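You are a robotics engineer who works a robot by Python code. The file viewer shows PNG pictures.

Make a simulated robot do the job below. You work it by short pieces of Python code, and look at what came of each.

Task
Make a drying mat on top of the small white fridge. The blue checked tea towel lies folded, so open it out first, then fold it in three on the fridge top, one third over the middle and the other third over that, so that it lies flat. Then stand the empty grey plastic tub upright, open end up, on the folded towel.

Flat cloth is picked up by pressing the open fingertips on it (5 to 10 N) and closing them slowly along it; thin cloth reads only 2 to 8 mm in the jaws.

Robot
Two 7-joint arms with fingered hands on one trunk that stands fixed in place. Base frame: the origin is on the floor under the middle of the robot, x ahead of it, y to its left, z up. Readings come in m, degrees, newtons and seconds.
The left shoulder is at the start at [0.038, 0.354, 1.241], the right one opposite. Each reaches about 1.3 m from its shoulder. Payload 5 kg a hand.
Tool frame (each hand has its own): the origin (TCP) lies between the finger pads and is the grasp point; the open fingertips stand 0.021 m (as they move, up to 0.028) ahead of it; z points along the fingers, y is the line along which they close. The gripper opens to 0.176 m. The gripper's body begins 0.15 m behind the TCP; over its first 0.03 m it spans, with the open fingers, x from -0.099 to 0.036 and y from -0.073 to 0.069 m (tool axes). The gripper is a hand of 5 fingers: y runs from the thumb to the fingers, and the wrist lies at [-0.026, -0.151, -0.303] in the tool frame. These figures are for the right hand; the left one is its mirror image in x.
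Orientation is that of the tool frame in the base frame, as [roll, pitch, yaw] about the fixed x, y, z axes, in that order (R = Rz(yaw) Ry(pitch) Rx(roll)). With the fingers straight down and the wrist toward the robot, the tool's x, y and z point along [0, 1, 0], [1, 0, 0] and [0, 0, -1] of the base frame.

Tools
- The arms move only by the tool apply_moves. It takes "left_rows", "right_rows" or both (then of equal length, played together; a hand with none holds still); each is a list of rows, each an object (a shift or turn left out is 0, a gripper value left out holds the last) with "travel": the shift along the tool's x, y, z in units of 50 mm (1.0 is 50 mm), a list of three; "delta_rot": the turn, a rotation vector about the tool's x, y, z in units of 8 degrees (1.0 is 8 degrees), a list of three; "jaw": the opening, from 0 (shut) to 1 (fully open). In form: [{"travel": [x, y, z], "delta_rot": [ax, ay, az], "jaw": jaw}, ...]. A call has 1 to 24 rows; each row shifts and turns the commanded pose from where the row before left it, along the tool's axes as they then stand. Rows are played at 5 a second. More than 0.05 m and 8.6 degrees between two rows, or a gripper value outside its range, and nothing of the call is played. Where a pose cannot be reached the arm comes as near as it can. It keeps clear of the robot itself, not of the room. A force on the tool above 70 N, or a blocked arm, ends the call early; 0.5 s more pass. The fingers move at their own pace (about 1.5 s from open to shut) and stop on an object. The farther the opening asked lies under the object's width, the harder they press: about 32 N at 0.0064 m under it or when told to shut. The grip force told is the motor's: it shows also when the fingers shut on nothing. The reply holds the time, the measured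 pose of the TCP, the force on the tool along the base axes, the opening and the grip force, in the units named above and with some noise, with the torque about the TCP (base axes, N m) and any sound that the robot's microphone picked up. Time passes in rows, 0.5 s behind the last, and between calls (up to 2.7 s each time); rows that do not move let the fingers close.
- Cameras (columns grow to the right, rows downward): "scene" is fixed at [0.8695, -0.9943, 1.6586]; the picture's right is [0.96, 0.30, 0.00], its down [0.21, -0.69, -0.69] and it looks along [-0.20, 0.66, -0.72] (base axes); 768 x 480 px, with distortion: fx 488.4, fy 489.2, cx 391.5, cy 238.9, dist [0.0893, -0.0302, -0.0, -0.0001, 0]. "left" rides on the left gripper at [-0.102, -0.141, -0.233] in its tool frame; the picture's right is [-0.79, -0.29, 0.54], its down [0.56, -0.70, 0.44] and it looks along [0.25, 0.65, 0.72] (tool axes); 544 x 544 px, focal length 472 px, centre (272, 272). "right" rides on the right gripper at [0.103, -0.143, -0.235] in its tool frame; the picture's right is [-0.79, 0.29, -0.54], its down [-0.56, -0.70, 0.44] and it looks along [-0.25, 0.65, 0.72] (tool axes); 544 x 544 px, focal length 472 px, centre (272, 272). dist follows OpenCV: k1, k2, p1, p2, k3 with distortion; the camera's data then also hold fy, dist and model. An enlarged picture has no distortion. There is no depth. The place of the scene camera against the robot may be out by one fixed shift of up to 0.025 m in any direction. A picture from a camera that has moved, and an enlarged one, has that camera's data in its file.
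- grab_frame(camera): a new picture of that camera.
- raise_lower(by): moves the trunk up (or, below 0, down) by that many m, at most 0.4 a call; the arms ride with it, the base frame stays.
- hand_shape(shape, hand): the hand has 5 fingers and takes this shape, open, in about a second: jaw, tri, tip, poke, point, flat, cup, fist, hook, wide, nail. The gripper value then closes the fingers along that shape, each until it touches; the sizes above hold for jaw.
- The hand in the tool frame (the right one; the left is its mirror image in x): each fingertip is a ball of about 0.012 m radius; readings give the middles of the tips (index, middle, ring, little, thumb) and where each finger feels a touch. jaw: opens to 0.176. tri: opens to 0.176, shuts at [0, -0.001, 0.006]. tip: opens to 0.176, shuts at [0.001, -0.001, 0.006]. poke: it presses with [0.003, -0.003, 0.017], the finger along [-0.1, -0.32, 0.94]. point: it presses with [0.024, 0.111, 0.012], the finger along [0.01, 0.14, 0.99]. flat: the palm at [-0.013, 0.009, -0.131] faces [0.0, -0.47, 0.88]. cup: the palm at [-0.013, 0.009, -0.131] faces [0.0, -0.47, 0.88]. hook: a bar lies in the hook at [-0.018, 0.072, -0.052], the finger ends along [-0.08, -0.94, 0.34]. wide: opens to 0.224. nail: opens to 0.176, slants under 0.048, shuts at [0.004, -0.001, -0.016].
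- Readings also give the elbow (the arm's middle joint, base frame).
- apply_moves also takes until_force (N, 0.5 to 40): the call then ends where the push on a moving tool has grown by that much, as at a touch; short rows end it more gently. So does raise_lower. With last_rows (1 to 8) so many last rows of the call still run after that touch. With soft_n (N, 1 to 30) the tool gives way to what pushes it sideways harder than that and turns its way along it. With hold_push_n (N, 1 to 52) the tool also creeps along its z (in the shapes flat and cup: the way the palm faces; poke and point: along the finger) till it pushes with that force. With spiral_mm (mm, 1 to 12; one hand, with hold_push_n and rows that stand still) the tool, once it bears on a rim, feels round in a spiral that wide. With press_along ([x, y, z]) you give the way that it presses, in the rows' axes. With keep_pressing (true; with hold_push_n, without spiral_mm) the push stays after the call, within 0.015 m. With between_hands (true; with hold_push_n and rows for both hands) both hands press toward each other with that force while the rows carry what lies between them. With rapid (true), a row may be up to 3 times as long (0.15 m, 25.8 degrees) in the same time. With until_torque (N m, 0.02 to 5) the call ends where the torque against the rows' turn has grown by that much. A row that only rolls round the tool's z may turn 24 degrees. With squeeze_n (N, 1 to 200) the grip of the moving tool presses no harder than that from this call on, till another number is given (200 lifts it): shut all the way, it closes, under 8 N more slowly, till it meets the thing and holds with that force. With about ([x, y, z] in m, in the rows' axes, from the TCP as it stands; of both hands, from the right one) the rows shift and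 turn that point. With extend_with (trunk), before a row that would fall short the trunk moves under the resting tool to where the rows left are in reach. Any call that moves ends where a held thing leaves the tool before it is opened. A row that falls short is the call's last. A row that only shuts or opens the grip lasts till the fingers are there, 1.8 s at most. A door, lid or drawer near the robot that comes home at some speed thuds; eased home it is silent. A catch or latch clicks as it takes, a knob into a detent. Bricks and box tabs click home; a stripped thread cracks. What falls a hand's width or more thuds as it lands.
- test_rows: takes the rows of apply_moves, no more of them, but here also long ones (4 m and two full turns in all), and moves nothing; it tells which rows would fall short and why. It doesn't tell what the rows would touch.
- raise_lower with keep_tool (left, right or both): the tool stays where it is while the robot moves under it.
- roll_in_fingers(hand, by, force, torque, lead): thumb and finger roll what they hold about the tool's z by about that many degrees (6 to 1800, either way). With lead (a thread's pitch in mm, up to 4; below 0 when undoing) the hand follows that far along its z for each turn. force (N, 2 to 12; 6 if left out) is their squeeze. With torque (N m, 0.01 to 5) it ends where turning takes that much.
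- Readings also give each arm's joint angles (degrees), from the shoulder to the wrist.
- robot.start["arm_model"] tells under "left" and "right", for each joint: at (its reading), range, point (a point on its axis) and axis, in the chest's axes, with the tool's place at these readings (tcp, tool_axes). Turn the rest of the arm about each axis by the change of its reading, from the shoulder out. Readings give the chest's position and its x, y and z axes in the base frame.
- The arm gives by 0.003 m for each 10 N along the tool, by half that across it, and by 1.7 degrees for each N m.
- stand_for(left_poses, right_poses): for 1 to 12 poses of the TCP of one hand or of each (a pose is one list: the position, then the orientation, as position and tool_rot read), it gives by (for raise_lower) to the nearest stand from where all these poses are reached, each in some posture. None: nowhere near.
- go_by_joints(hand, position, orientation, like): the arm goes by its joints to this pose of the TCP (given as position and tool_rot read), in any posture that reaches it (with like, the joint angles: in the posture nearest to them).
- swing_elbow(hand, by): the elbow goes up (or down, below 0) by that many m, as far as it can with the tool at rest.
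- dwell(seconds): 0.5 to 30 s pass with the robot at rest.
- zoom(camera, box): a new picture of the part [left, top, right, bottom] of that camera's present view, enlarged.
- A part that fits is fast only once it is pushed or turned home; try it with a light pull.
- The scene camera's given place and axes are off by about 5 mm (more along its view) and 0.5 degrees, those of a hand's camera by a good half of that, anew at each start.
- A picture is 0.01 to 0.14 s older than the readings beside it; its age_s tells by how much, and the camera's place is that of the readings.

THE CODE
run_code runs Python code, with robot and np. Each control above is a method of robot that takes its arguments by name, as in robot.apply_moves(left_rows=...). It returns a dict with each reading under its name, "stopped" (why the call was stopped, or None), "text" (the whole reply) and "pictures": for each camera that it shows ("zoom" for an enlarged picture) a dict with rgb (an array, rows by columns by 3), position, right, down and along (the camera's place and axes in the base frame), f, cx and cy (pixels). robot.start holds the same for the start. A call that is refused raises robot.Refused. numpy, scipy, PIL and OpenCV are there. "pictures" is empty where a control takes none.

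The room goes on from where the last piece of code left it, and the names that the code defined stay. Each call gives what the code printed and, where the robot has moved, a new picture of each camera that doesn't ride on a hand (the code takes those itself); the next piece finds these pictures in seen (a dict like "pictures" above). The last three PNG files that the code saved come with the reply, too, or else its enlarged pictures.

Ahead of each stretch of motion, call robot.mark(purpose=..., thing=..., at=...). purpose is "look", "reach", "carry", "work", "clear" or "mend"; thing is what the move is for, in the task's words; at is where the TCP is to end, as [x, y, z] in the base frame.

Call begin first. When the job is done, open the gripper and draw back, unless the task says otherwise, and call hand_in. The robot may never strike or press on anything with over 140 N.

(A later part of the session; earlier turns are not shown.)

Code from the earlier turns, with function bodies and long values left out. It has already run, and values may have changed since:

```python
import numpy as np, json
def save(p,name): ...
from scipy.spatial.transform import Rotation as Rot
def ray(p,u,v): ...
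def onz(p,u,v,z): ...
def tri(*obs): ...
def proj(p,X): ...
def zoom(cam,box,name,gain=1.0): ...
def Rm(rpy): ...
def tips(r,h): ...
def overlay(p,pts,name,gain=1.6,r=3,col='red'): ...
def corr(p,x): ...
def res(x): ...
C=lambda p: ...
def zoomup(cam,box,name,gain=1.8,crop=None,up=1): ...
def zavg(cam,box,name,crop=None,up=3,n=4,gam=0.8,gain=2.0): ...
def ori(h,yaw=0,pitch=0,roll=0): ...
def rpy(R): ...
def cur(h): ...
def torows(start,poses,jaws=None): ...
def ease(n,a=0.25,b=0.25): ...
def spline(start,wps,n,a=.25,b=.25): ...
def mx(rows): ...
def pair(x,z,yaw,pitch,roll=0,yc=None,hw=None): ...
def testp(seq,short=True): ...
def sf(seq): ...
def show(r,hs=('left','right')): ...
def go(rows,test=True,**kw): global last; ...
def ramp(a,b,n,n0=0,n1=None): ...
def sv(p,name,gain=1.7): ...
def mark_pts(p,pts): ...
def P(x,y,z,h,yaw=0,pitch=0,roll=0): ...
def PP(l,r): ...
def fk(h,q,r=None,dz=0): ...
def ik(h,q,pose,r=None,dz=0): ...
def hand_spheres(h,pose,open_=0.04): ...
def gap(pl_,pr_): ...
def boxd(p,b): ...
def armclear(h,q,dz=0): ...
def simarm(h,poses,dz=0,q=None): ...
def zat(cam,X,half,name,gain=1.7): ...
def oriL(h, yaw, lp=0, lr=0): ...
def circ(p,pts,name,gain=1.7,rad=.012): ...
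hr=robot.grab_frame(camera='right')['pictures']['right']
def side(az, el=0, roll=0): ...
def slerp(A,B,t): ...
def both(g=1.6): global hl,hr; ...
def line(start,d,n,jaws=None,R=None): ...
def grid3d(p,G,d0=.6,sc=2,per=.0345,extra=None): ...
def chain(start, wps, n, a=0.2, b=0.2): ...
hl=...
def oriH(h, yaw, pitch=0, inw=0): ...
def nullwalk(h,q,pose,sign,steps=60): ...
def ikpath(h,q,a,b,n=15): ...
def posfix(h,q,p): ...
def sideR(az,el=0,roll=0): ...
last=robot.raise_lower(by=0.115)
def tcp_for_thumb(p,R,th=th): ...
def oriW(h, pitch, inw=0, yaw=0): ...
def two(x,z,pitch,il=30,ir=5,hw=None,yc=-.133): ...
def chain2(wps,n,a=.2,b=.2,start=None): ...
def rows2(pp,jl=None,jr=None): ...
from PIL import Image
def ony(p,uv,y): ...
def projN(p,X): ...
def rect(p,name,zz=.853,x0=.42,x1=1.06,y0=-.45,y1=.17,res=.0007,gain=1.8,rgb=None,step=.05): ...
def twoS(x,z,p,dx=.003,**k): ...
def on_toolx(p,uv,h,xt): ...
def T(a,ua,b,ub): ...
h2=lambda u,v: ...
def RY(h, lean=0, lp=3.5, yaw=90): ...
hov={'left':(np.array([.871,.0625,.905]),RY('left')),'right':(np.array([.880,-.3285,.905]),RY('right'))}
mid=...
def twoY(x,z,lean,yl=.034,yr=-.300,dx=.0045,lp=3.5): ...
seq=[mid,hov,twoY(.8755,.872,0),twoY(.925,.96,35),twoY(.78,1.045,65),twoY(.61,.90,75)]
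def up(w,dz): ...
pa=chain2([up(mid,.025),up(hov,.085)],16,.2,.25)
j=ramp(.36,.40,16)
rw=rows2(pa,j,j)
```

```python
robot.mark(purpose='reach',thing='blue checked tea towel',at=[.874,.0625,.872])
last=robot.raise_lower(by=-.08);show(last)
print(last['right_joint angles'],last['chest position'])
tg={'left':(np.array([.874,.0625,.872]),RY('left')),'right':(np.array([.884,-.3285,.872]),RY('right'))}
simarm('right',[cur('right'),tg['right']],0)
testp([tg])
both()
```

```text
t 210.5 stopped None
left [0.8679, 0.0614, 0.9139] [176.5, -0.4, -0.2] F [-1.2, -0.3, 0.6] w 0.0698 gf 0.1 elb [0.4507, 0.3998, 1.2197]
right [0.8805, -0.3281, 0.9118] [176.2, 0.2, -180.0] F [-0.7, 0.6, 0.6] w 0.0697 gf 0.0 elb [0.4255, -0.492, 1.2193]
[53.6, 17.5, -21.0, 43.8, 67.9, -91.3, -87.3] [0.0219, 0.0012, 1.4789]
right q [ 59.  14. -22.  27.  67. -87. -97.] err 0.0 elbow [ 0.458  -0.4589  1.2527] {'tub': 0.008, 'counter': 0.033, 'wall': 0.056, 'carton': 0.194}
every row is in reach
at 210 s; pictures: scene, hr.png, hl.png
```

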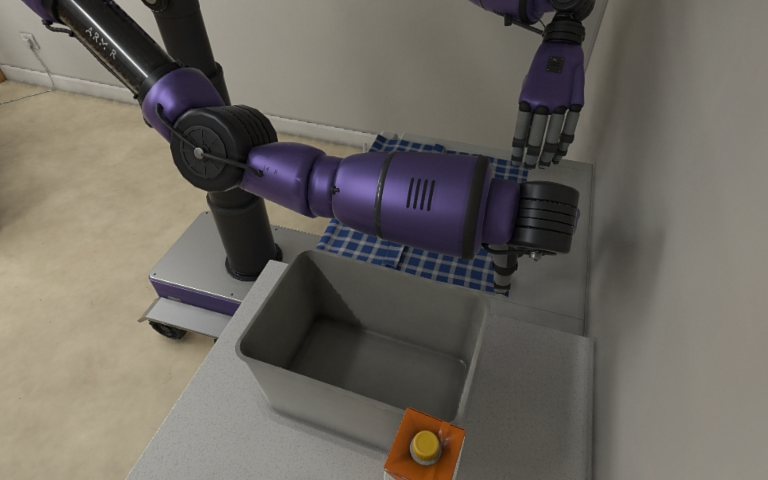

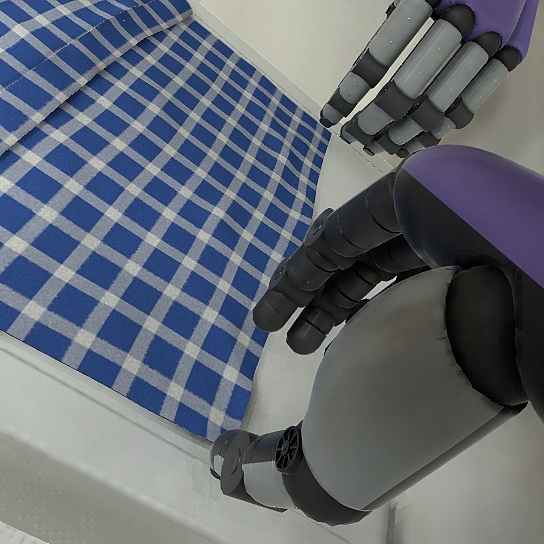

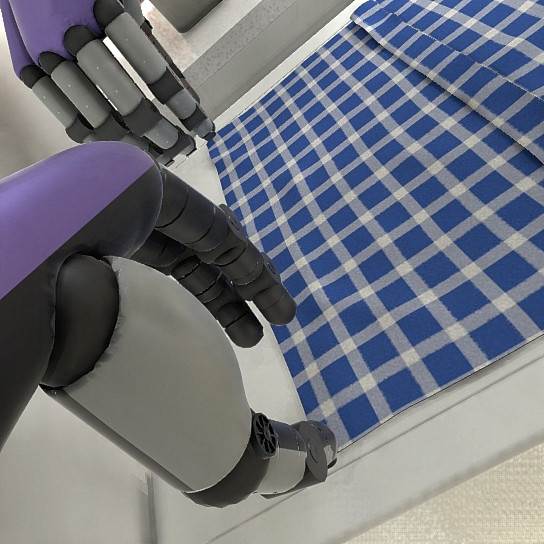

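```python
tg={'left':(np.array([.874,.0625,.876]),RY('left')),'right':(np.array([.884,-.3285,.876]),RY('right'))}
pp=chain2([tg],5,.2,.5)
rw=rows2(pp)
go(rw);show(last)
for h in('left','right'): print(np.round(tips(last,h),4))
print(last['text'])
za=zavg('right',[150,260,400,510],'z1.png',up=1,gain=1.6,n=2)
zb=zavg('left',[150,260,400,510],'z2.png',up=1,gain=1.6,n=2)
zs=C(zavg('scene',[450,230,578,310],'z3.png',up=1,gain=2.0,n=2))
```

```text
t 212.7 stopped None
left [0.8749, 0.0631, 0.8748] [176.9, 0.2, -0.1] F [0.6, 0.6, 2.2] w 0.071 gf 0.0 elb [0.4517, 0.3793, 1.224]
right [0.8833, -0.331, 0.8737] [177.3, -0.9, 179.9] F [2.9, 2.7, 13.1] w 0.0702 gf 0.1 elb [0.4376, -0.4768, 1.2265]
[[0.8641 0.0145 0.8709]
 [0.8935 0.0149 0.8701]
 [0.9226 0.0154 0.8778]
 [0.9495 0.0134 0.898 ]
 [0.8751 0.1116 0.8677]]
[[ 0.873  -0.284   0.8695]
 [ 0.9036 -0.2839  0.8689]
 [ 0.9307 -0.2833  0.8762]
 [ 0.9575 -0.2797  0.8958]
 [ 0.8852 -0.3785  0.8679]]
clock: 212.7
left_position: [0.8749, 0.0631, 0.8748]
left_tool_rot: [176.9, 0.2, -0.1]
left_contact_force: [0.6, 0.6, 2.2]
left_ft_torque: [0.18, 0.03, -0.02]
left_grip_width: 0.071
left_gripper_force: 0.0
left_shape: jaw
left_fingertips: [[-0.0107, 0.0483, 0.0066], [0.0187, 0.0478, 0.0072], [0.0478, 0.0477, -0.0006], [0.0746, 0.0508, -0.0207], [0.0001, -0.0488, 0.0045]]
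left_touch: [-, -, -, -, [-0.0072, -0.0543, 0.0207]]
left_joint angles: [56.8, 5.8, -42.7, 41.4, 75.6, -74.3, -74.6]
left_elbow: [0.4517, 0.3793, 1.224]
right_position: [0.8833, -0.331, 0.8737]
right_tool_rot: [177.3, -0.9, 179.9]
right_contact_force: [2.9, 2.7, 13.1]
right_ft_torque: [-0.6, -0.03, 0.18]
right_grip_width: 0.0702
right_gripper_force: 0.1
right_shape: jaw
right_fingertips: [[0.0103, 0.0467, 0.0066], [-0.0203, 0.0469, 0.0067], [-0.0473, 0.0479, -0.001], [-0.0738, 0.0525, -0.0208], [-0.0021, -0.0477, 0.0035]]
right_touch: [-, -, -, -, [0.0043, -0.0521, 0.0206]]
right_joint angles: [55.3, 15.8, -22.0, 36.2, 66.6, -88.8, -91.4]
right_elbow: [0.4376, -0.4768, 1.2265]
left joints allow a turn about the tool's z of: [0.0, -170.0]
right joints allow a turn about the tool's z of: [200.0, 0.0]
trunk travel left (down, up): [-0.635, 0.166]
chest position: [0.0223, 0.0015, 1.4787]
chest axes: [[0.9998, 0.0, -0.0193], [0.0, 1.0, -0.0003], [0.0193, 0.0003, 0.9998]]
stops so far: 1, the hardest at 119 N
at 213 s; pictures: scene, z1.png, z2.png, z3.png
```

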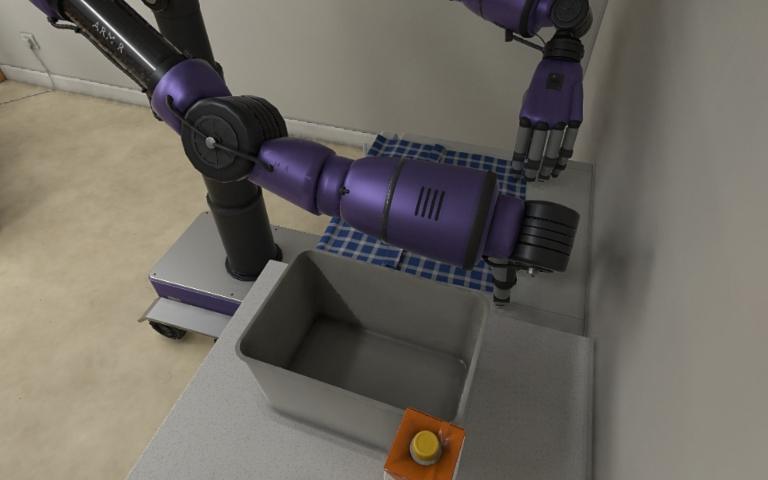

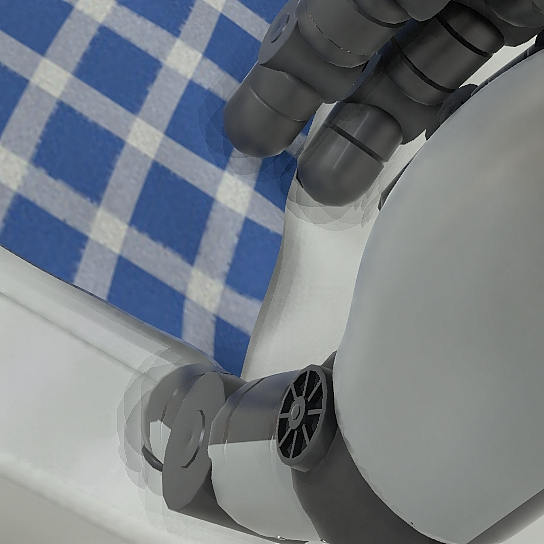

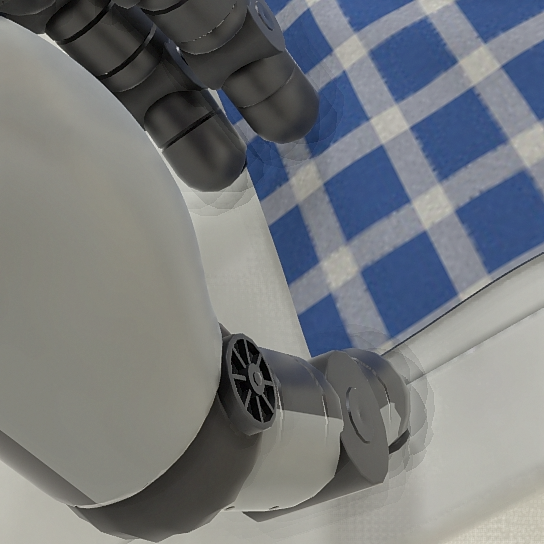

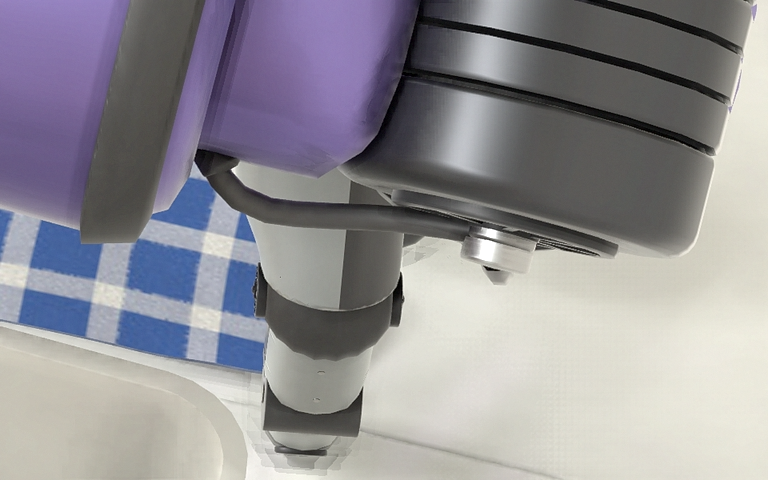

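```python
def tq(r):
    for h in('left','right'): print(h,'touch',r.get(h+'_touch'),'T',r[h+'_ft_torque'],'\n',np.round(tips(r,h)[[0,1,4]],4).tolist())
dl={'left':2.4,'right':2.7}
rw={h:[{'delta_rot':[dl[h]/8/3,0,0]} for i in range(3)]+[{'travel':[0,0,0]} for i in range(2)] for h in dl}
# sign check: +x turn of the tool should raise the thumb
print([np.round((cur(h)[1]@Rot.from_euler('x',2,degrees=True).as_matrix()@np.array([0,-.05,0]))[2]-(cur(h)[1]@np.array([0,-.05,0]))[2],4) for h in dl])
robot.mark(purpose='work',thing='blue checked tea towel',at=[.874,.0625,.873])
go(rw,test=False,hold_push_n=7);show(last);tq(last)
```

```text
[np.float64(0.0017), np.float64(0.0017)]
t 214.2 stopped None
left [0.8773, 0.0619, 0.8725] [179.3, 0.3, 0.1] F [0.8, -1.4, 4.6] w 0.0706 gf 0.1 elb [0.4537, 0.3768, 1.228]
right [0.8841, -0.3297, 0.8743] [179.5, -0.1, -180.0] F [-0.4, -0.8, 0.4] w 0.0703 gf 0.0 elb [0.4344, -0.4769, 1.2247]
left touch [None, None, None, None, [-0.0068, -0.0549, 0.0215]] T [0.24, -0.02, 0.04] 
 [[0.8667, 0.0135, 0.8665], [0.896, 0.014, 0.8658], [0.8766, 0.1112, 0.8668]]
right touch None T [0.03, -0.02, -0.04] 
 [[0.8738, -0.2829, 0.8681], [0.9044, -0.2827, 0.868], [0.8845, -0.379, 0.8686]]
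at 214 s; pictures: scene
```

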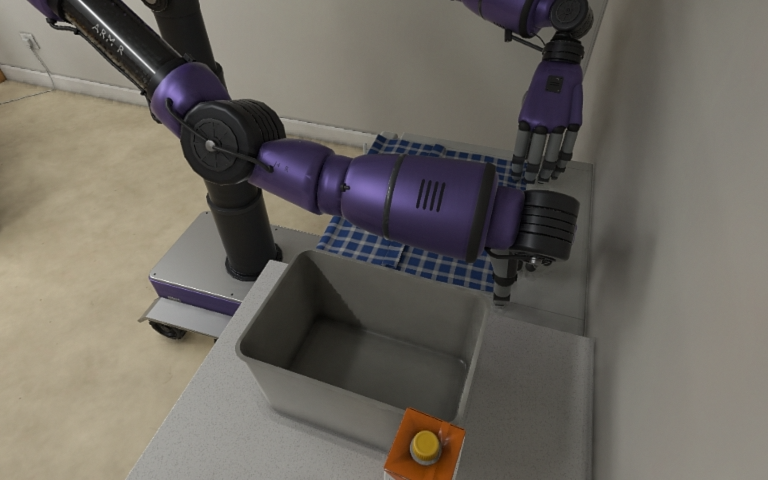

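```python
print(last['text'])
```

```text
clock: 214.2
left_position: [0.8773, 0.0619, 0.8725]
left_tool_rot: [179.3, 0.3, 0.1]
left_contact_force: [0.8, -1.4, 4.6]
left_mean force: [0.34, -0.7, 4.97]
left_ft_torque: [0.24, -0.02, 0.04]
left_grip_width: 0.0706
left_gripper_force: 0.1
left_shape: jaw
left_fingertips: [[-0.0107, 0.0483, 0.0066], [0.0187, 0.0478, 0.0072], [0.0478, 0.0477, -0.0006], [0.0746, 0.0508, -0.0207], [-0.0006, -0.0494, 0.0051]]
left_touch: [-, -, -, -, [-0.0068, -0.0549, 0.0215]]
left_joint angles: [57.3, 5.3, -44.1, 41.6, 73.8, -74.3, -72.8]
left_elbow: [0.4537, 0.3768, 1.228]
right_position: [0.8841, -0.3297, 0.8743]
right_tool_rot: [179.5, -0.1, -180.0]
right_contact_force: [-0.4, -0.8, 0.4]
right_mean force: [-0.1, 0.1, -0.21]
right_ft_torque: [0.03, -0.02, -0.04]
right_grip_width: 0.0703
right_gripper_force: 0.0
right_shape: jaw
right_fingertips: [[0.0103, 0.0467, 0.0066], [-0.0203, 0.0469, 0.0067], [-0.0473, 0.0479, -0.001], [-0.0738, 0.0525, -0.0208], [-0.0004, -0.0493, 0.0053]]
right_joint angles: [54.5, 15.9, -22.9, 39.1, 65.2, -88.6, -89.6]
right_elbow: [0.4344, -0.4769, 1.2247]
left joints allow a turn about the tool's z of: [0.0, -160.0]
right joints allow a turn about the tool's z of: [200.0, 0.0]
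trunk travel left (down, up): [-0.635, 0.166]
chest position: [0.0235, -0.0014, 1.4784]
chest axes: [[0.9998, 0.0, -0.0197], [0.0, 1.0, 0.0002], [0.0197, -0.0002, 0.9998]]
stops so far: 1, the hardest at 119 N
at 214 s; pictures: none, as the robot has not moved
```

```python
dl={'left':.9,'right':.8}
rw={h:[{'delta_rot':[dl[h]/8/2,0,0],'travel':[0,0,(.0012 if h=='right' else .0003)/.05]} for i in range(2)]+[{'travel':[0,0,0]} for i in range(4)] for h in dl}
go(rw,test=False,hold_push_n=7);show(last);tq(last);print(last['left_mean force'],last['right_mean force'])
```

```text
t 215.9 stopped None
left [0.8768, 0.0614, 0.8721] [179.6, 0.3, -0.2] F [-0.8, 0.5, 6.5] w 0.0708 gf 0.2 elb [0.455, 0.3711, 1.2307]
right [0.8843, -0.3293, 0.8712] [-180.0, -0.4, 180.0] F [1.5, 0.4, 6.9] w 0.0708 gf 0.0 elb [0.4342, -0.4742, 1.2252]
left touch [None, None, None, None, [-0.0071, -0.0558, 0.0211]] T [0.07, 0.09, -0.02] 
 [[0.866, 0.0146, 0.8655], [0.8958, 0.0143, 0.8653], [0.8773, 0.1116, 0.8668]]
right touch [[0.0173, 0.0504, 0.0218], None, None, None, [0.0061, -0.0556, 0.0214]] T [-0.06, 0.0, 0.0] 
 [[0.8738, -0.2806, 0.8638], [0.904, -0.2822, 0.864], [0.8847, -0.3786, 0.8659]]
[-0.33, 0.0, 6.69] [0.82, 0.38, 8.64]
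at 216 s; pictures: scene
```

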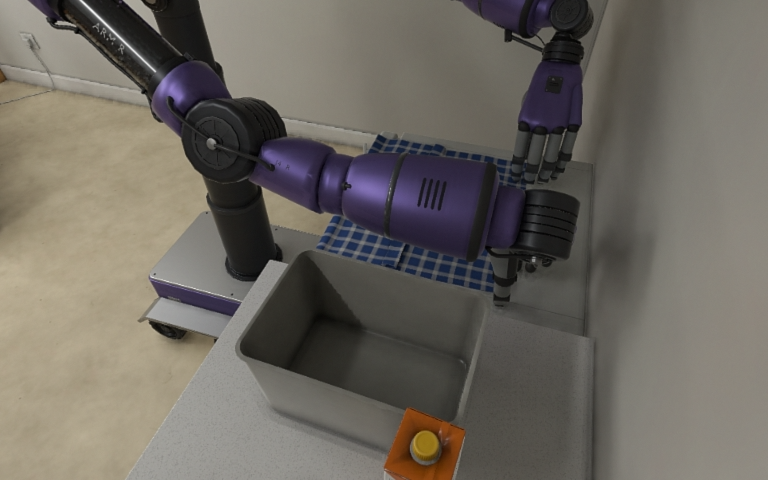

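```python
n=10;js=ramp(.40,.13,n)
rw={h:[{'travel':[0,.088*.027/.05,.00005/.05],'delta_rot':[-.05/8,0,0],'jaw':j} for j in js] for h in('left','right')}
go(rw,test=False,hold_push_n=7,squeeze_n=30);show(last);tq(last)
za=zavg('right',[130,240,400,510],'z1.png',up=1,gain=1.6,n=2)
zb=zavg('left',[150,240,420,510],'z2.png',up=1,gain=1.6,n=2)
zs=C(zavg('scene',[400,220,560,320],'z3.png',up=1,gain=2.0,n=2))
```

```text
t 218.4 stopped None
left [0.877, 0.0374, 0.8702] [179.4, 0.3, -0.1] F [-0.6, 1.0, 3.3] w 0.0188 gf 9.3 elb [0.4599, 0.3532, 1.2346]
right [0.8836, -0.3067, 0.869] [179.8, 0.0, -179.7] F [-0.4, -1.4, 7.2] w 0.0219 gf 14.1 elb [0.4319, -0.4658, 1.2167]
left touch None T [-0.05, 0.06, -0.03] 
 [[0.8677, 0.0234, 0.8658], [0.8962, 0.0208, 0.8661], [0.8753, 0.0421, 0.8715]]
right touch [[0.0165, 0.016, 0.0197], None, None, None, None] T [0.01, -0.01, -0.02] 
 [[0.8738, -0.2894, 0.8658], [0.9019, -0.2888, 0.8647], [0.8815, -0.3139, 0.8688]]
at 220 s; pictures: scene, z1.png, z2.png, z3.png
```

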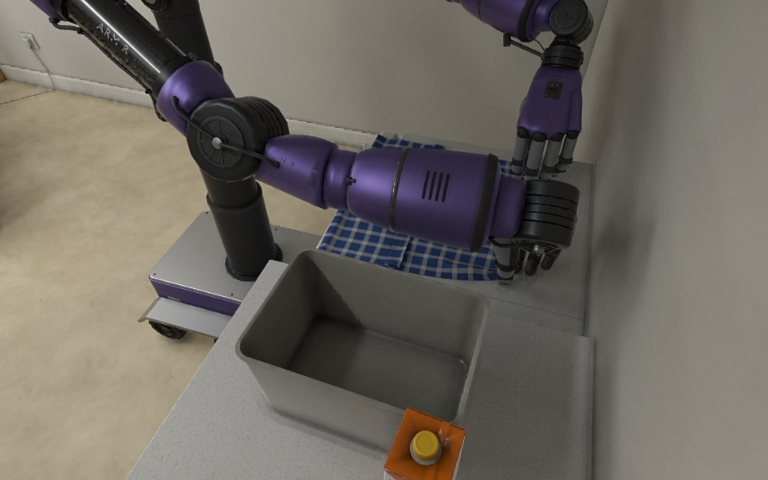

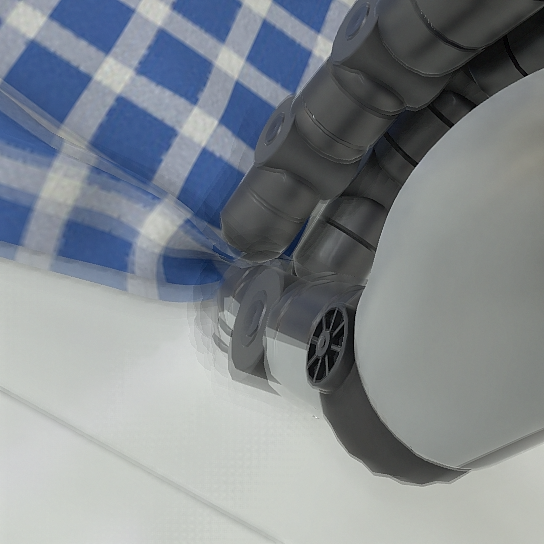

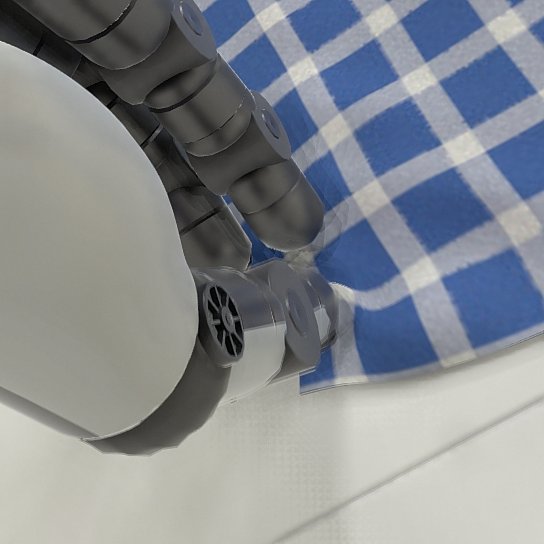

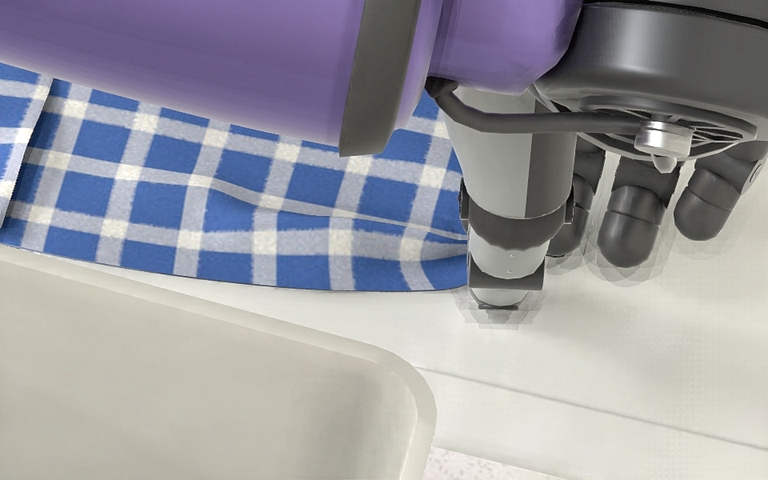

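```python
za=zavg('right',[150,270,370,490],'z1.png',up=2,gain=1.6,n=2)
zb=zavg('left',[210,270,430,490],'z2.png',up=2,gain=1.6,n=2)
both();Image.fromarray(np.hstack([np.array(Image.open('hl.png')),np.array(Image.open('hr.png'))])).save('z3.png')
Image.open('z1.png').save('a1.png');Image.open('z2.png').save('a2.png');Image.open('z3.png').save('a3.png')
print(last['left_fingertips'],last['right_fingertips'])
```

```text
[[-0.0093, 0.014, 0.0046], [0.0193, 0.0165, 0.0042], [0.0485, 0.0189, 0.0], [0.0742, 0.0231, -0.0214], [-0.0017, -0.0047, -0.0013]] [[0.0097, 0.0173, 0.0033], [-0.0184, 0.0178, 0.0044], [-0.0483, 0.0219, 0.0002], [-0.0737, 0.0231, -0.0207], [0.0021, -0.0072, 0.0002]]
at 220 s; pictures: a1.png, a2.png, a3.png
```

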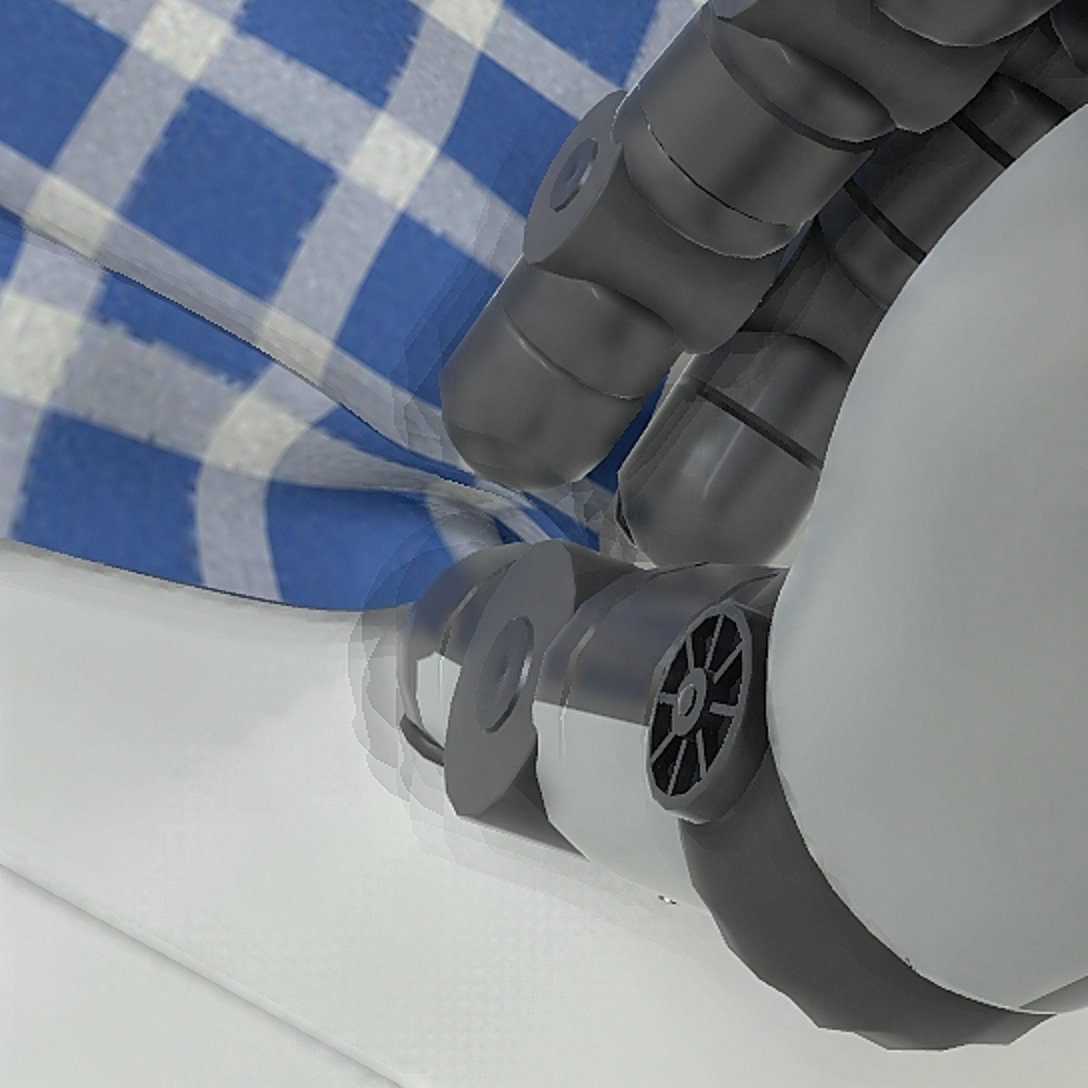

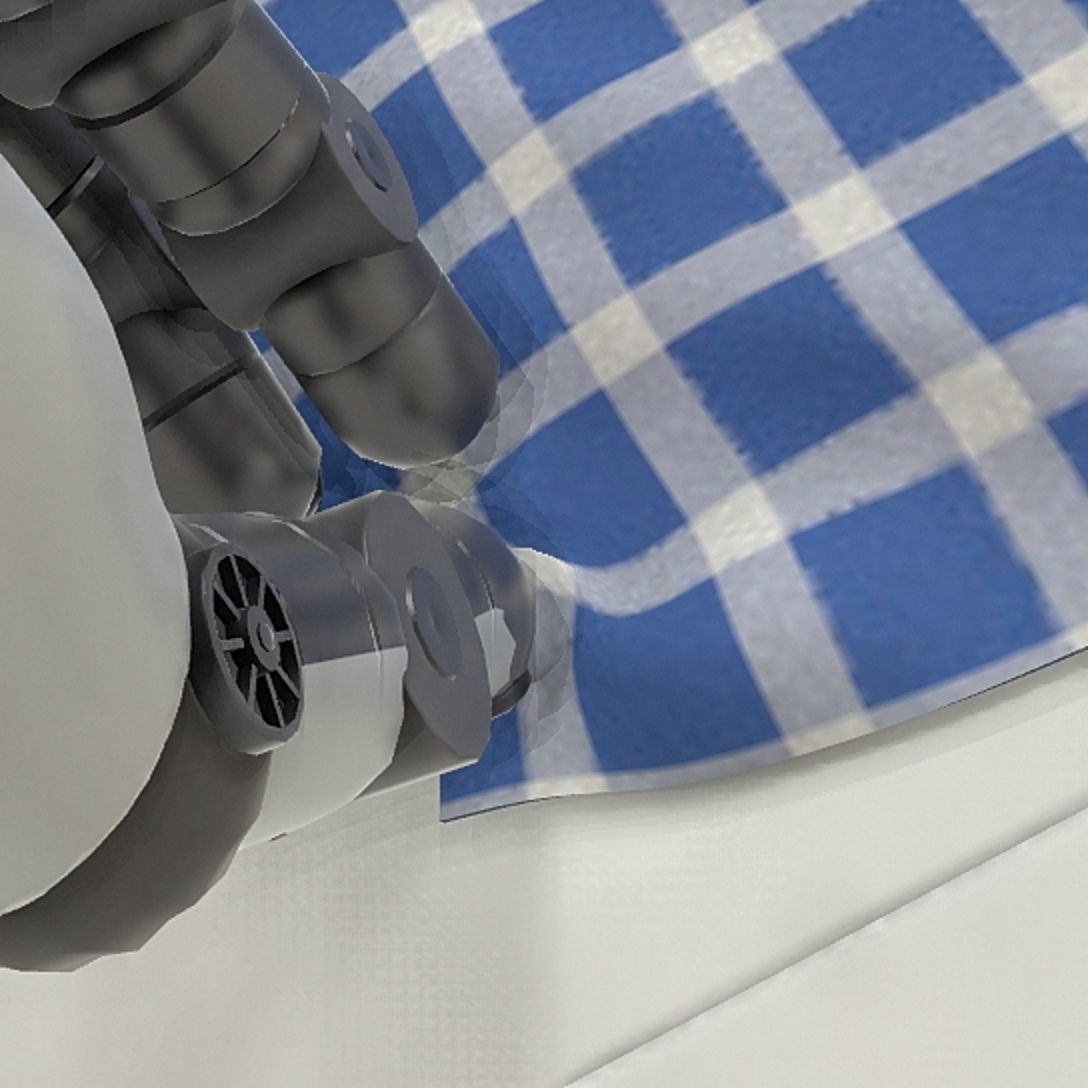

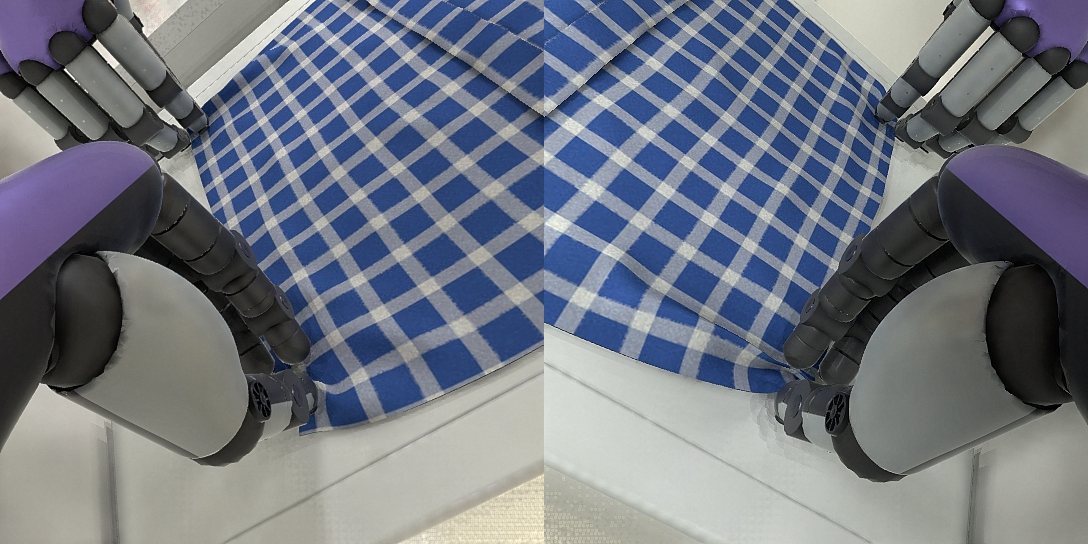

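```python
rw={h:[{'travel':[0,.0005/.05,0],'jaw':j} for j in(.08,.03,0,0,0)] for h in('left','right')}
go(rw,test=False,squeeze_n=30);show(last);tq(last)
pp={h:[(cur(h)[0]+np.array([.006,0,.02])*f,slerp(cur(h)[1],RY(h,8,0),f)) for f in(.15,.4,.7,.9,1)] for h in('left','right')}
go(rows2(pp));show(last);print(last['left_fingertips'],last['right_fingertips'])
za=zavg('right',[150,270,370,490],'z1.png',up=2,gain=1.6,n=2)
zb=zavg('left',[210,270,430,490],'z2.png',up=2,gain=1.6,n=2)
def pair(name='z3.png',g=1.6):
    global hl,hr
    hr=robot.grab_frame(camera='right')['pictures']['right'];hl=robot.grab_frame(camera='left')['pictures']['left']
    Image.fromarray(np.clip(np.hstack([hl['rgb'],hr['rgb']]).astype(float)*g,0,255).astype(np.uint8)).save(name)
pair()
```

```text
t 221.7 stopped None
left [0.8768, 0.0373, 0.871] [179.3, 0.3, -0.1] F [0.6, 1.2, 9.4] w 0.0024 gf 29.9 elb [0.461, 0.3516, 1.2324]
right [0.8858, -0.3048, 0.8707] [179.7, -0.1, -179.7] F [0.6, -2.7, 9.1] w 0.0082 gf 29.7 elb [0.432, -0.4621, 1.2192]
left touch None T [-0.1, 0.07, 0.01] 
 [[0.8666, 0.0259, 0.8652], [0.8953, 0.0284, 0.8668], [0.8768, 0.0414, 0.8694]]
right touch [[0.0181, 0.0162, 0.0209], None, None, None, None] T [0.13, 0.06, -0.01] 
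 [[0.8749, -0.2899, 0.8645], [0.9044, -0.2957, 0.8677], [0.8868, -0.3116, 0.8697]]
t 223.5 stopped stopped in row 5 (left hand): the held thing left the tool; the commanded pose is now the measured one
left [0.8809, 0.0363, 0.883] [-179.6, -6.2, 0.5] F [0.4, 0.2, -0.3] w 0.0015 gf 30.1 elb [0.4371, 0.3897, 1.2063]
right [0.89, -0.3027, 0.8811] [-179.7, 6.2, -179.9] F [-0.8, -0.1, -0.2] w 0.004 gf 29.7 elb [0.4035, -0.4848, 1.1826]
[[-0.0113, 0.0108, 0.0057], [0.0191, 0.0083, 0.0032], [0.0485, 0.0081, 0.0003], [0.0749, 0.0113, -0.0204], [-0.001, -0.0045, 0.0016]] [[0.0105, 0.0121, 0.0062], [-0.0193, 0.0094, 0.0042], [-0.0475, 0.0087, -0.0006], [-0.0735, 0.0129, -0.0214], [-0.0025, -0.0003, -0.0002]]
at 224 s; pictures: scene, z1.png, z2.png, z3.png
```

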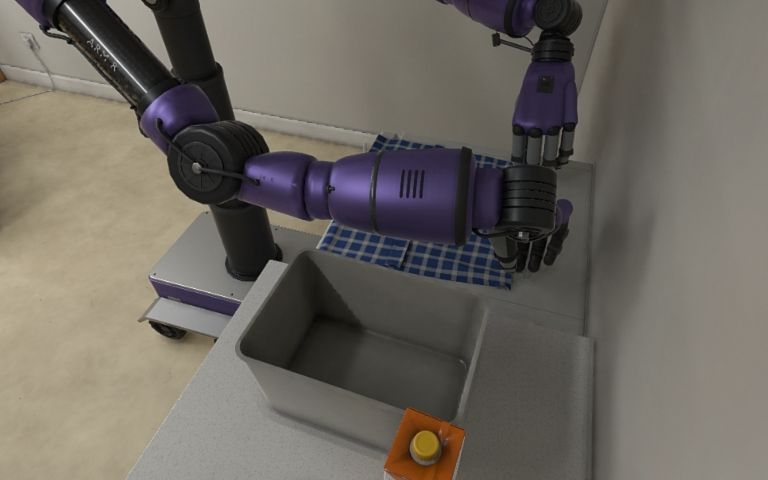

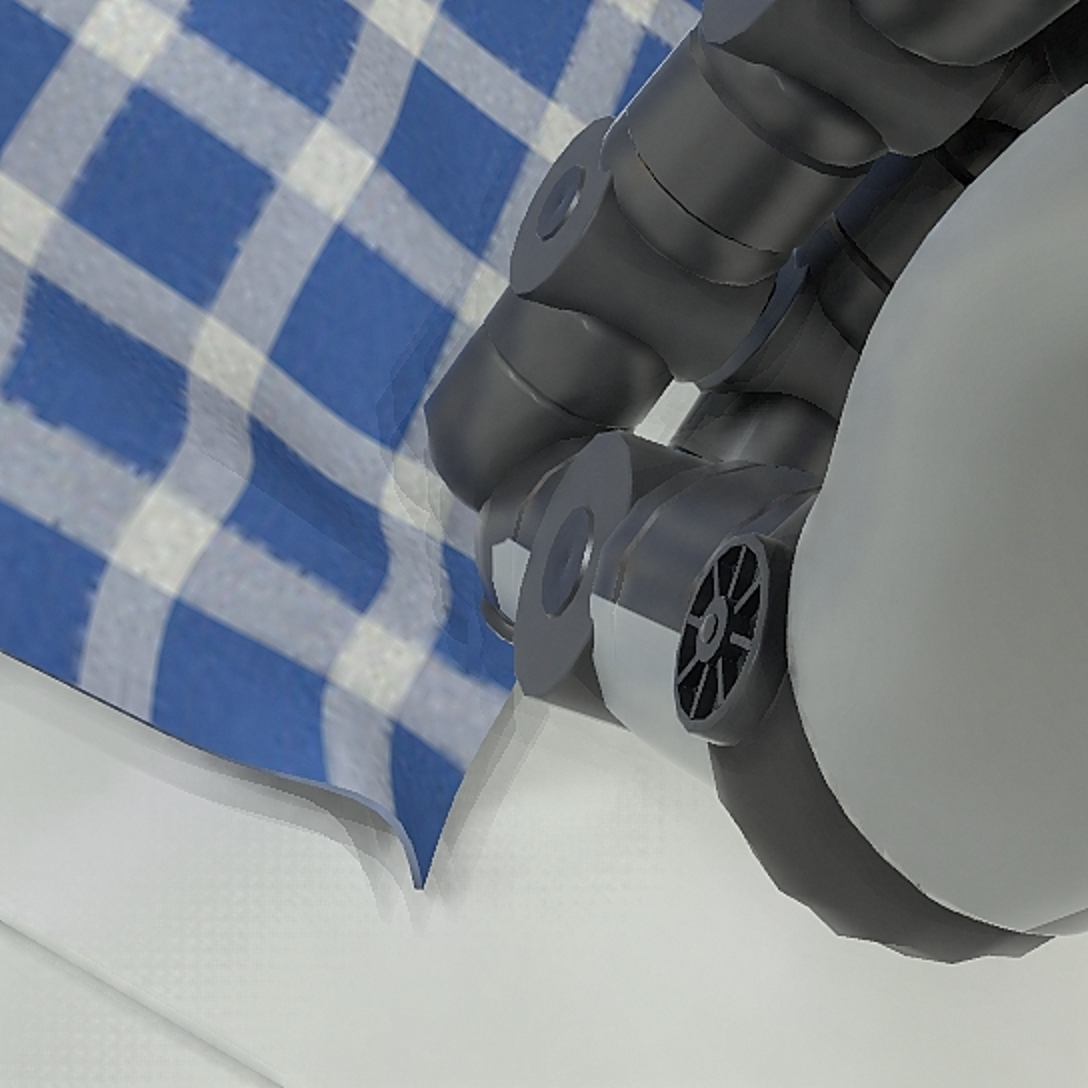

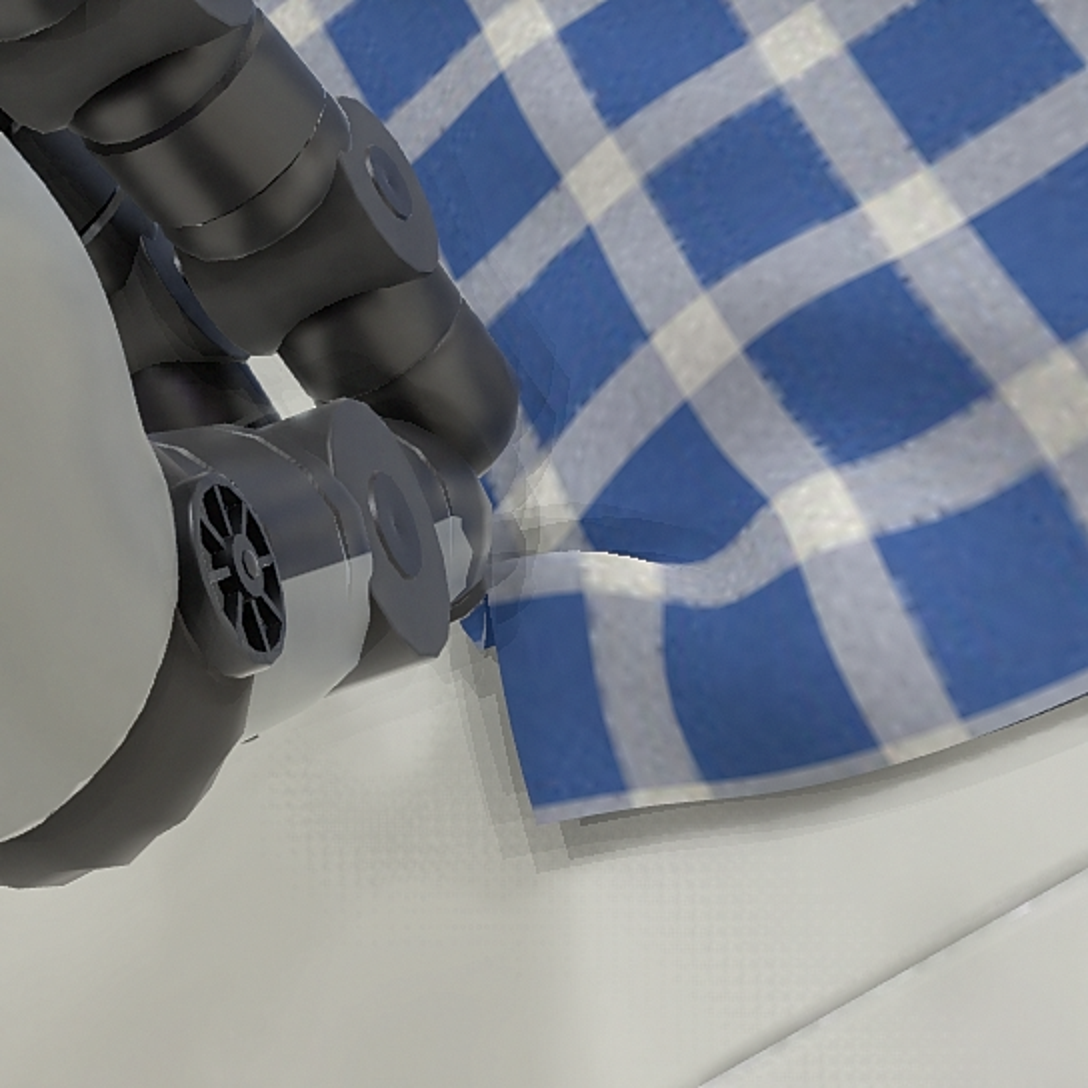

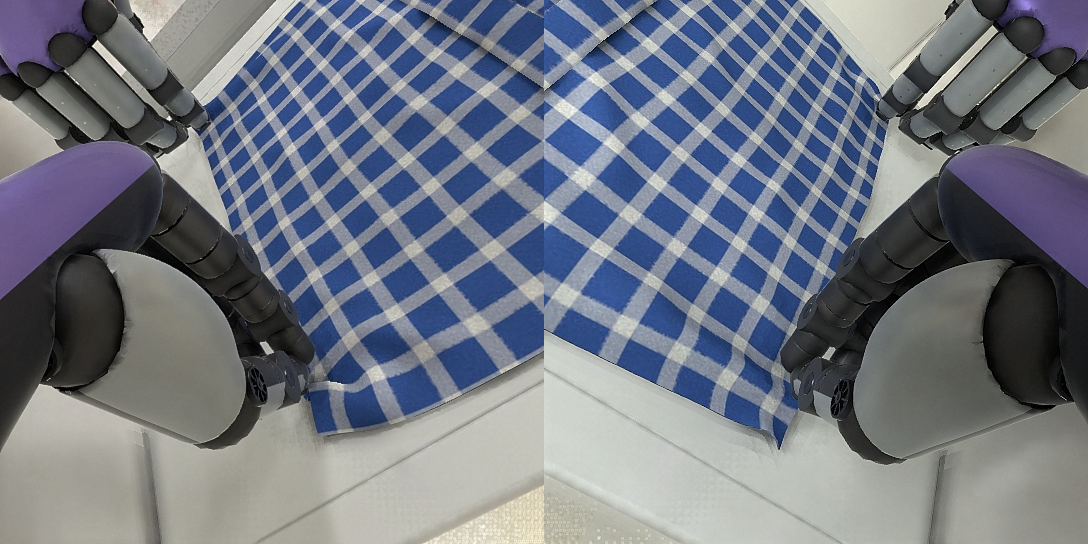

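```python
tg={'left':(np.array([.869,.028,.892]),RY('left',0,.4)),'right':(np.array([.875,-.297,.892]),RY('right',0,.2))}
pp=chain2([tg],6,.2,.4);j=ramp(0,.48,6,0,5)
robot.mark(purpose='mend',thing='blue checked tea towel',at=[.869,.028,.872])
go(rows2(pp,j,j));show(last);print(last['left_fingertips'],last['right_fingertips'])
pair()
ra,xs,ys=rect(hr,'r1.png',zz=.853,x0=.70,x1=.95,y0=-.41,y1=-.16,res=.0004,gain=1.6,step=.02)
rb,xs,ys=rect(hl,'r2.png',zz=.853,x0=.70,x1=.95,y0=-.11,y1=.14,res=.0004,gain=1.6,step=.02)
```

```text
t 226.0 stopped None
left [0.8681, 0.028, 0.8929] [179.5, -0.2, 0.0] F [0.5, -0.4, 0.2] w 0.0843 gf 0.1 elb [0.4534, 0.3662, 1.2239]
right [0.8728, -0.2971, 0.8929] [180.0, -0.1, -180.0] F [0.0, 0.1, -0.2] w 0.0815 gf 0.1 elb [0.4206, -0.4758, 1.2015]
[[-0.0106, 0.0554, 0.0068], [0.0198, 0.0547, 0.0066], [0.0478, 0.0549, 0.0002], [0.074, 0.059, -0.0216], [0.0002, -0.056, 0.0045]] [[0.01, 0.0536, 0.0077], [-0.0191, 0.0542, 0.0074], [-0.049, 0.0551, 0.0002], [-0.0741, 0.0582, -0.0202], [0.001, -0.0561, 0.0055]]
at 226 s; pictures: scene, z3.png, r1.png, r2.png
```

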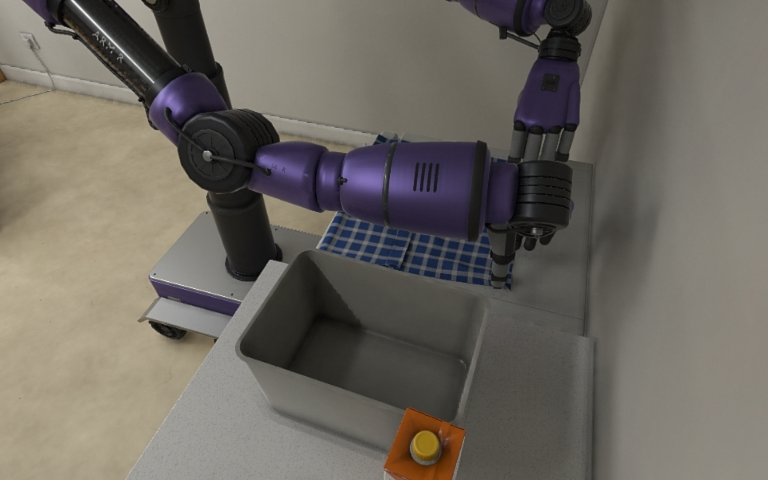

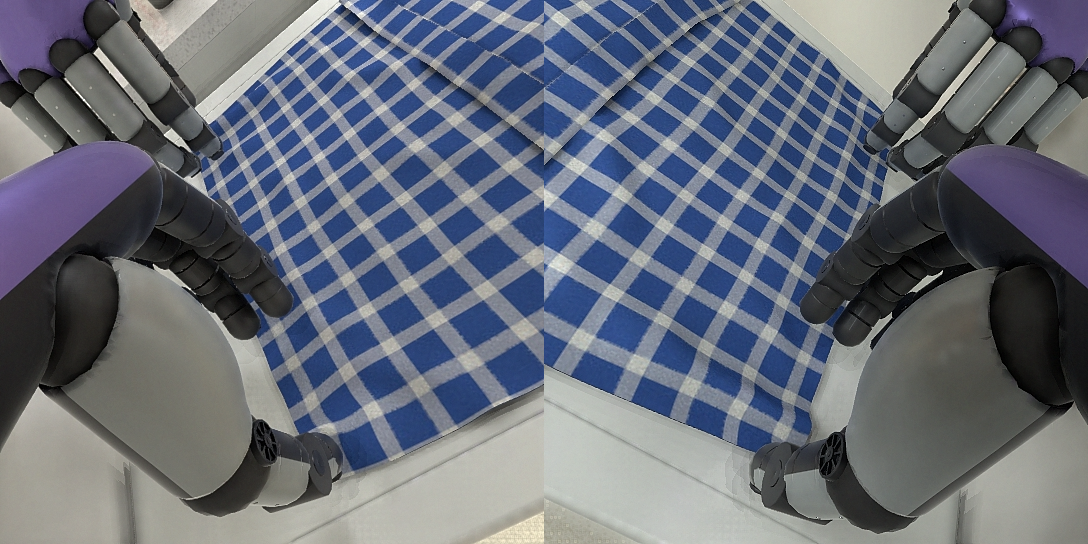

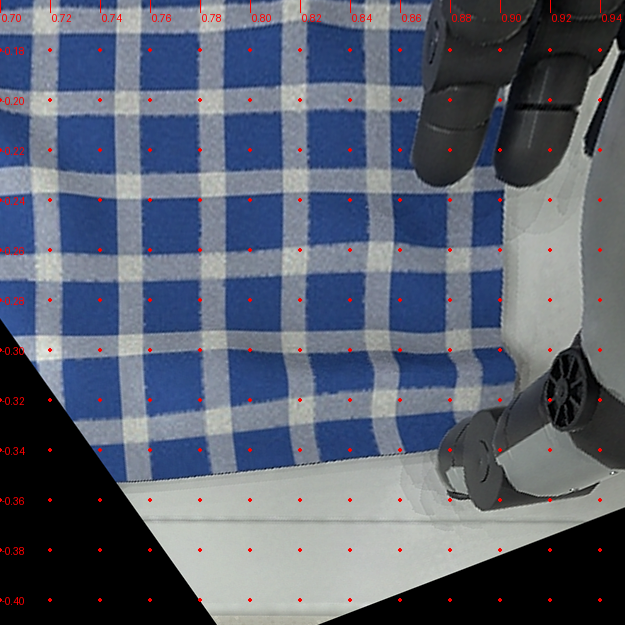

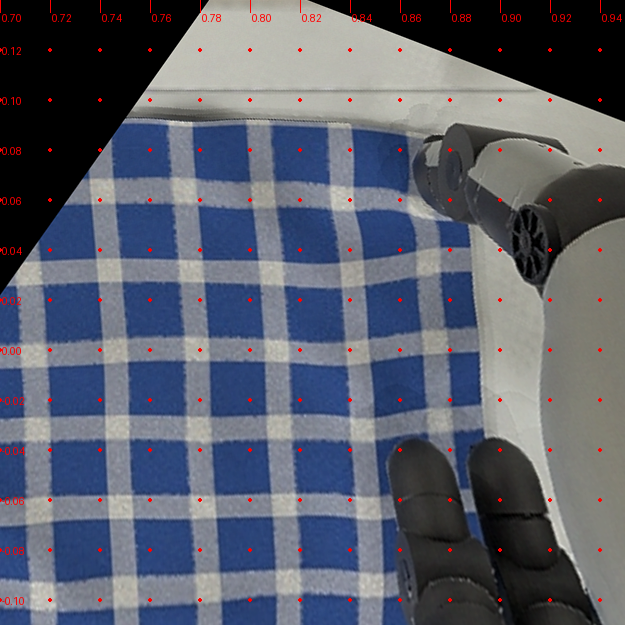

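```python
tg={'left':(np.array([.870,.0195,.875]),RY('left',0,.2)),'right':(np.array([.880,-.279,.875]),RY('right',0,0))}
mi={'left':(np.array([.870,.0205,.885]),tg['left'][1]),'right':(np.array([.879,-.2805,.887]),tg['right'][1])}
pp=chain2([mi,tg],6,.2,.4)
go(rows2(pp,[.46]*6,ramp(.48,.39,6,0,3)));show(last);tq(last)
rw={h:[{'travel':[0,0,0]} for i in range(5)] for h in('left','right')}
go(rw,test=False,hold_push_n=5);show(last);tq(last);print(last['left_mean force'],last['right_mean force'])
def pairz(name='z3.png',g=1.6,n=1):
    a=zavg('left',[150,230,440,520],'_a.png',up=1,gain=g,n=n);b=zavg('right',[110,230,400,520],'_b.png',up=1,gain=g,n=n)
    Image.fromarray(np.hstack([np.array(Image.open('_a.png')),np.array(Image.open('_b.png'))])).save(name)
    import os;os.remove('_a.png');os.remove('_b.png');return a,b
pairz()
```

```text
t 227.5 stopped None
left [0.8707, 0.0192, 0.8745] [180.0, 0.1, -0.2] F [0.1, 0.6, -0.1] w 0.0811 gf 0.0 elb [0.4561, 0.3541, 1.2303]
right [0.8778, -0.2783, 0.8745] [179.8, 0.2, -179.9] F [-0.1, 0.3, -0.3] w 0.0678 gf 0.0 elb [0.4249, -0.4607, 1.2059]
left touch None T [0.04, -0.02, -0.01] 
 [[0.8594, -0.0334, 0.8671], [0.8899, -0.034, 0.8683], [0.8708, 0.0736, 0.8703]]
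right touch None T [-0.01, -0.05, 0.01] 
 [[0.8672, -0.2314, 0.8671], [0.8965, -0.2311, 0.8677], [0.8783, -0.3269, 0.8699]]
t 229.0 stopped None
left [0.8701, 0.0196, 0.8718] [-179.6, 0.0, 0.0] F [-0.6, 0.1, 6.0] w 0.0802 gf 0.0 elb [0.4529, 0.3491, 1.23]
right [0.8807, -0.2772, 0.8711] [-179.9, 0.3, -179.9] F [-0.8, 0.2, 3.1] w 0.0697 gf 0.1 elb [0.4318, -0.4585, 1.2054]
left touch None T [0.12, -0.04, 0.0] 
 [[0.859, -0.0329, 0.864], [0.8903, -0.0331, 0.8645], [0.8701, 0.073, 0.8663]]
right touch None T [-0.19, -0.01, -0.02] 
 [[0.8702, -0.2303, 0.8635], [0.8995, -0.2301, 0.8641], [0.8812, -0.3258, 0.8668]]
[-0.04, 0.04, 3.4] [-0.07, 0.36, 3.09]
at 229 s; pictures: scene, z3.png
```

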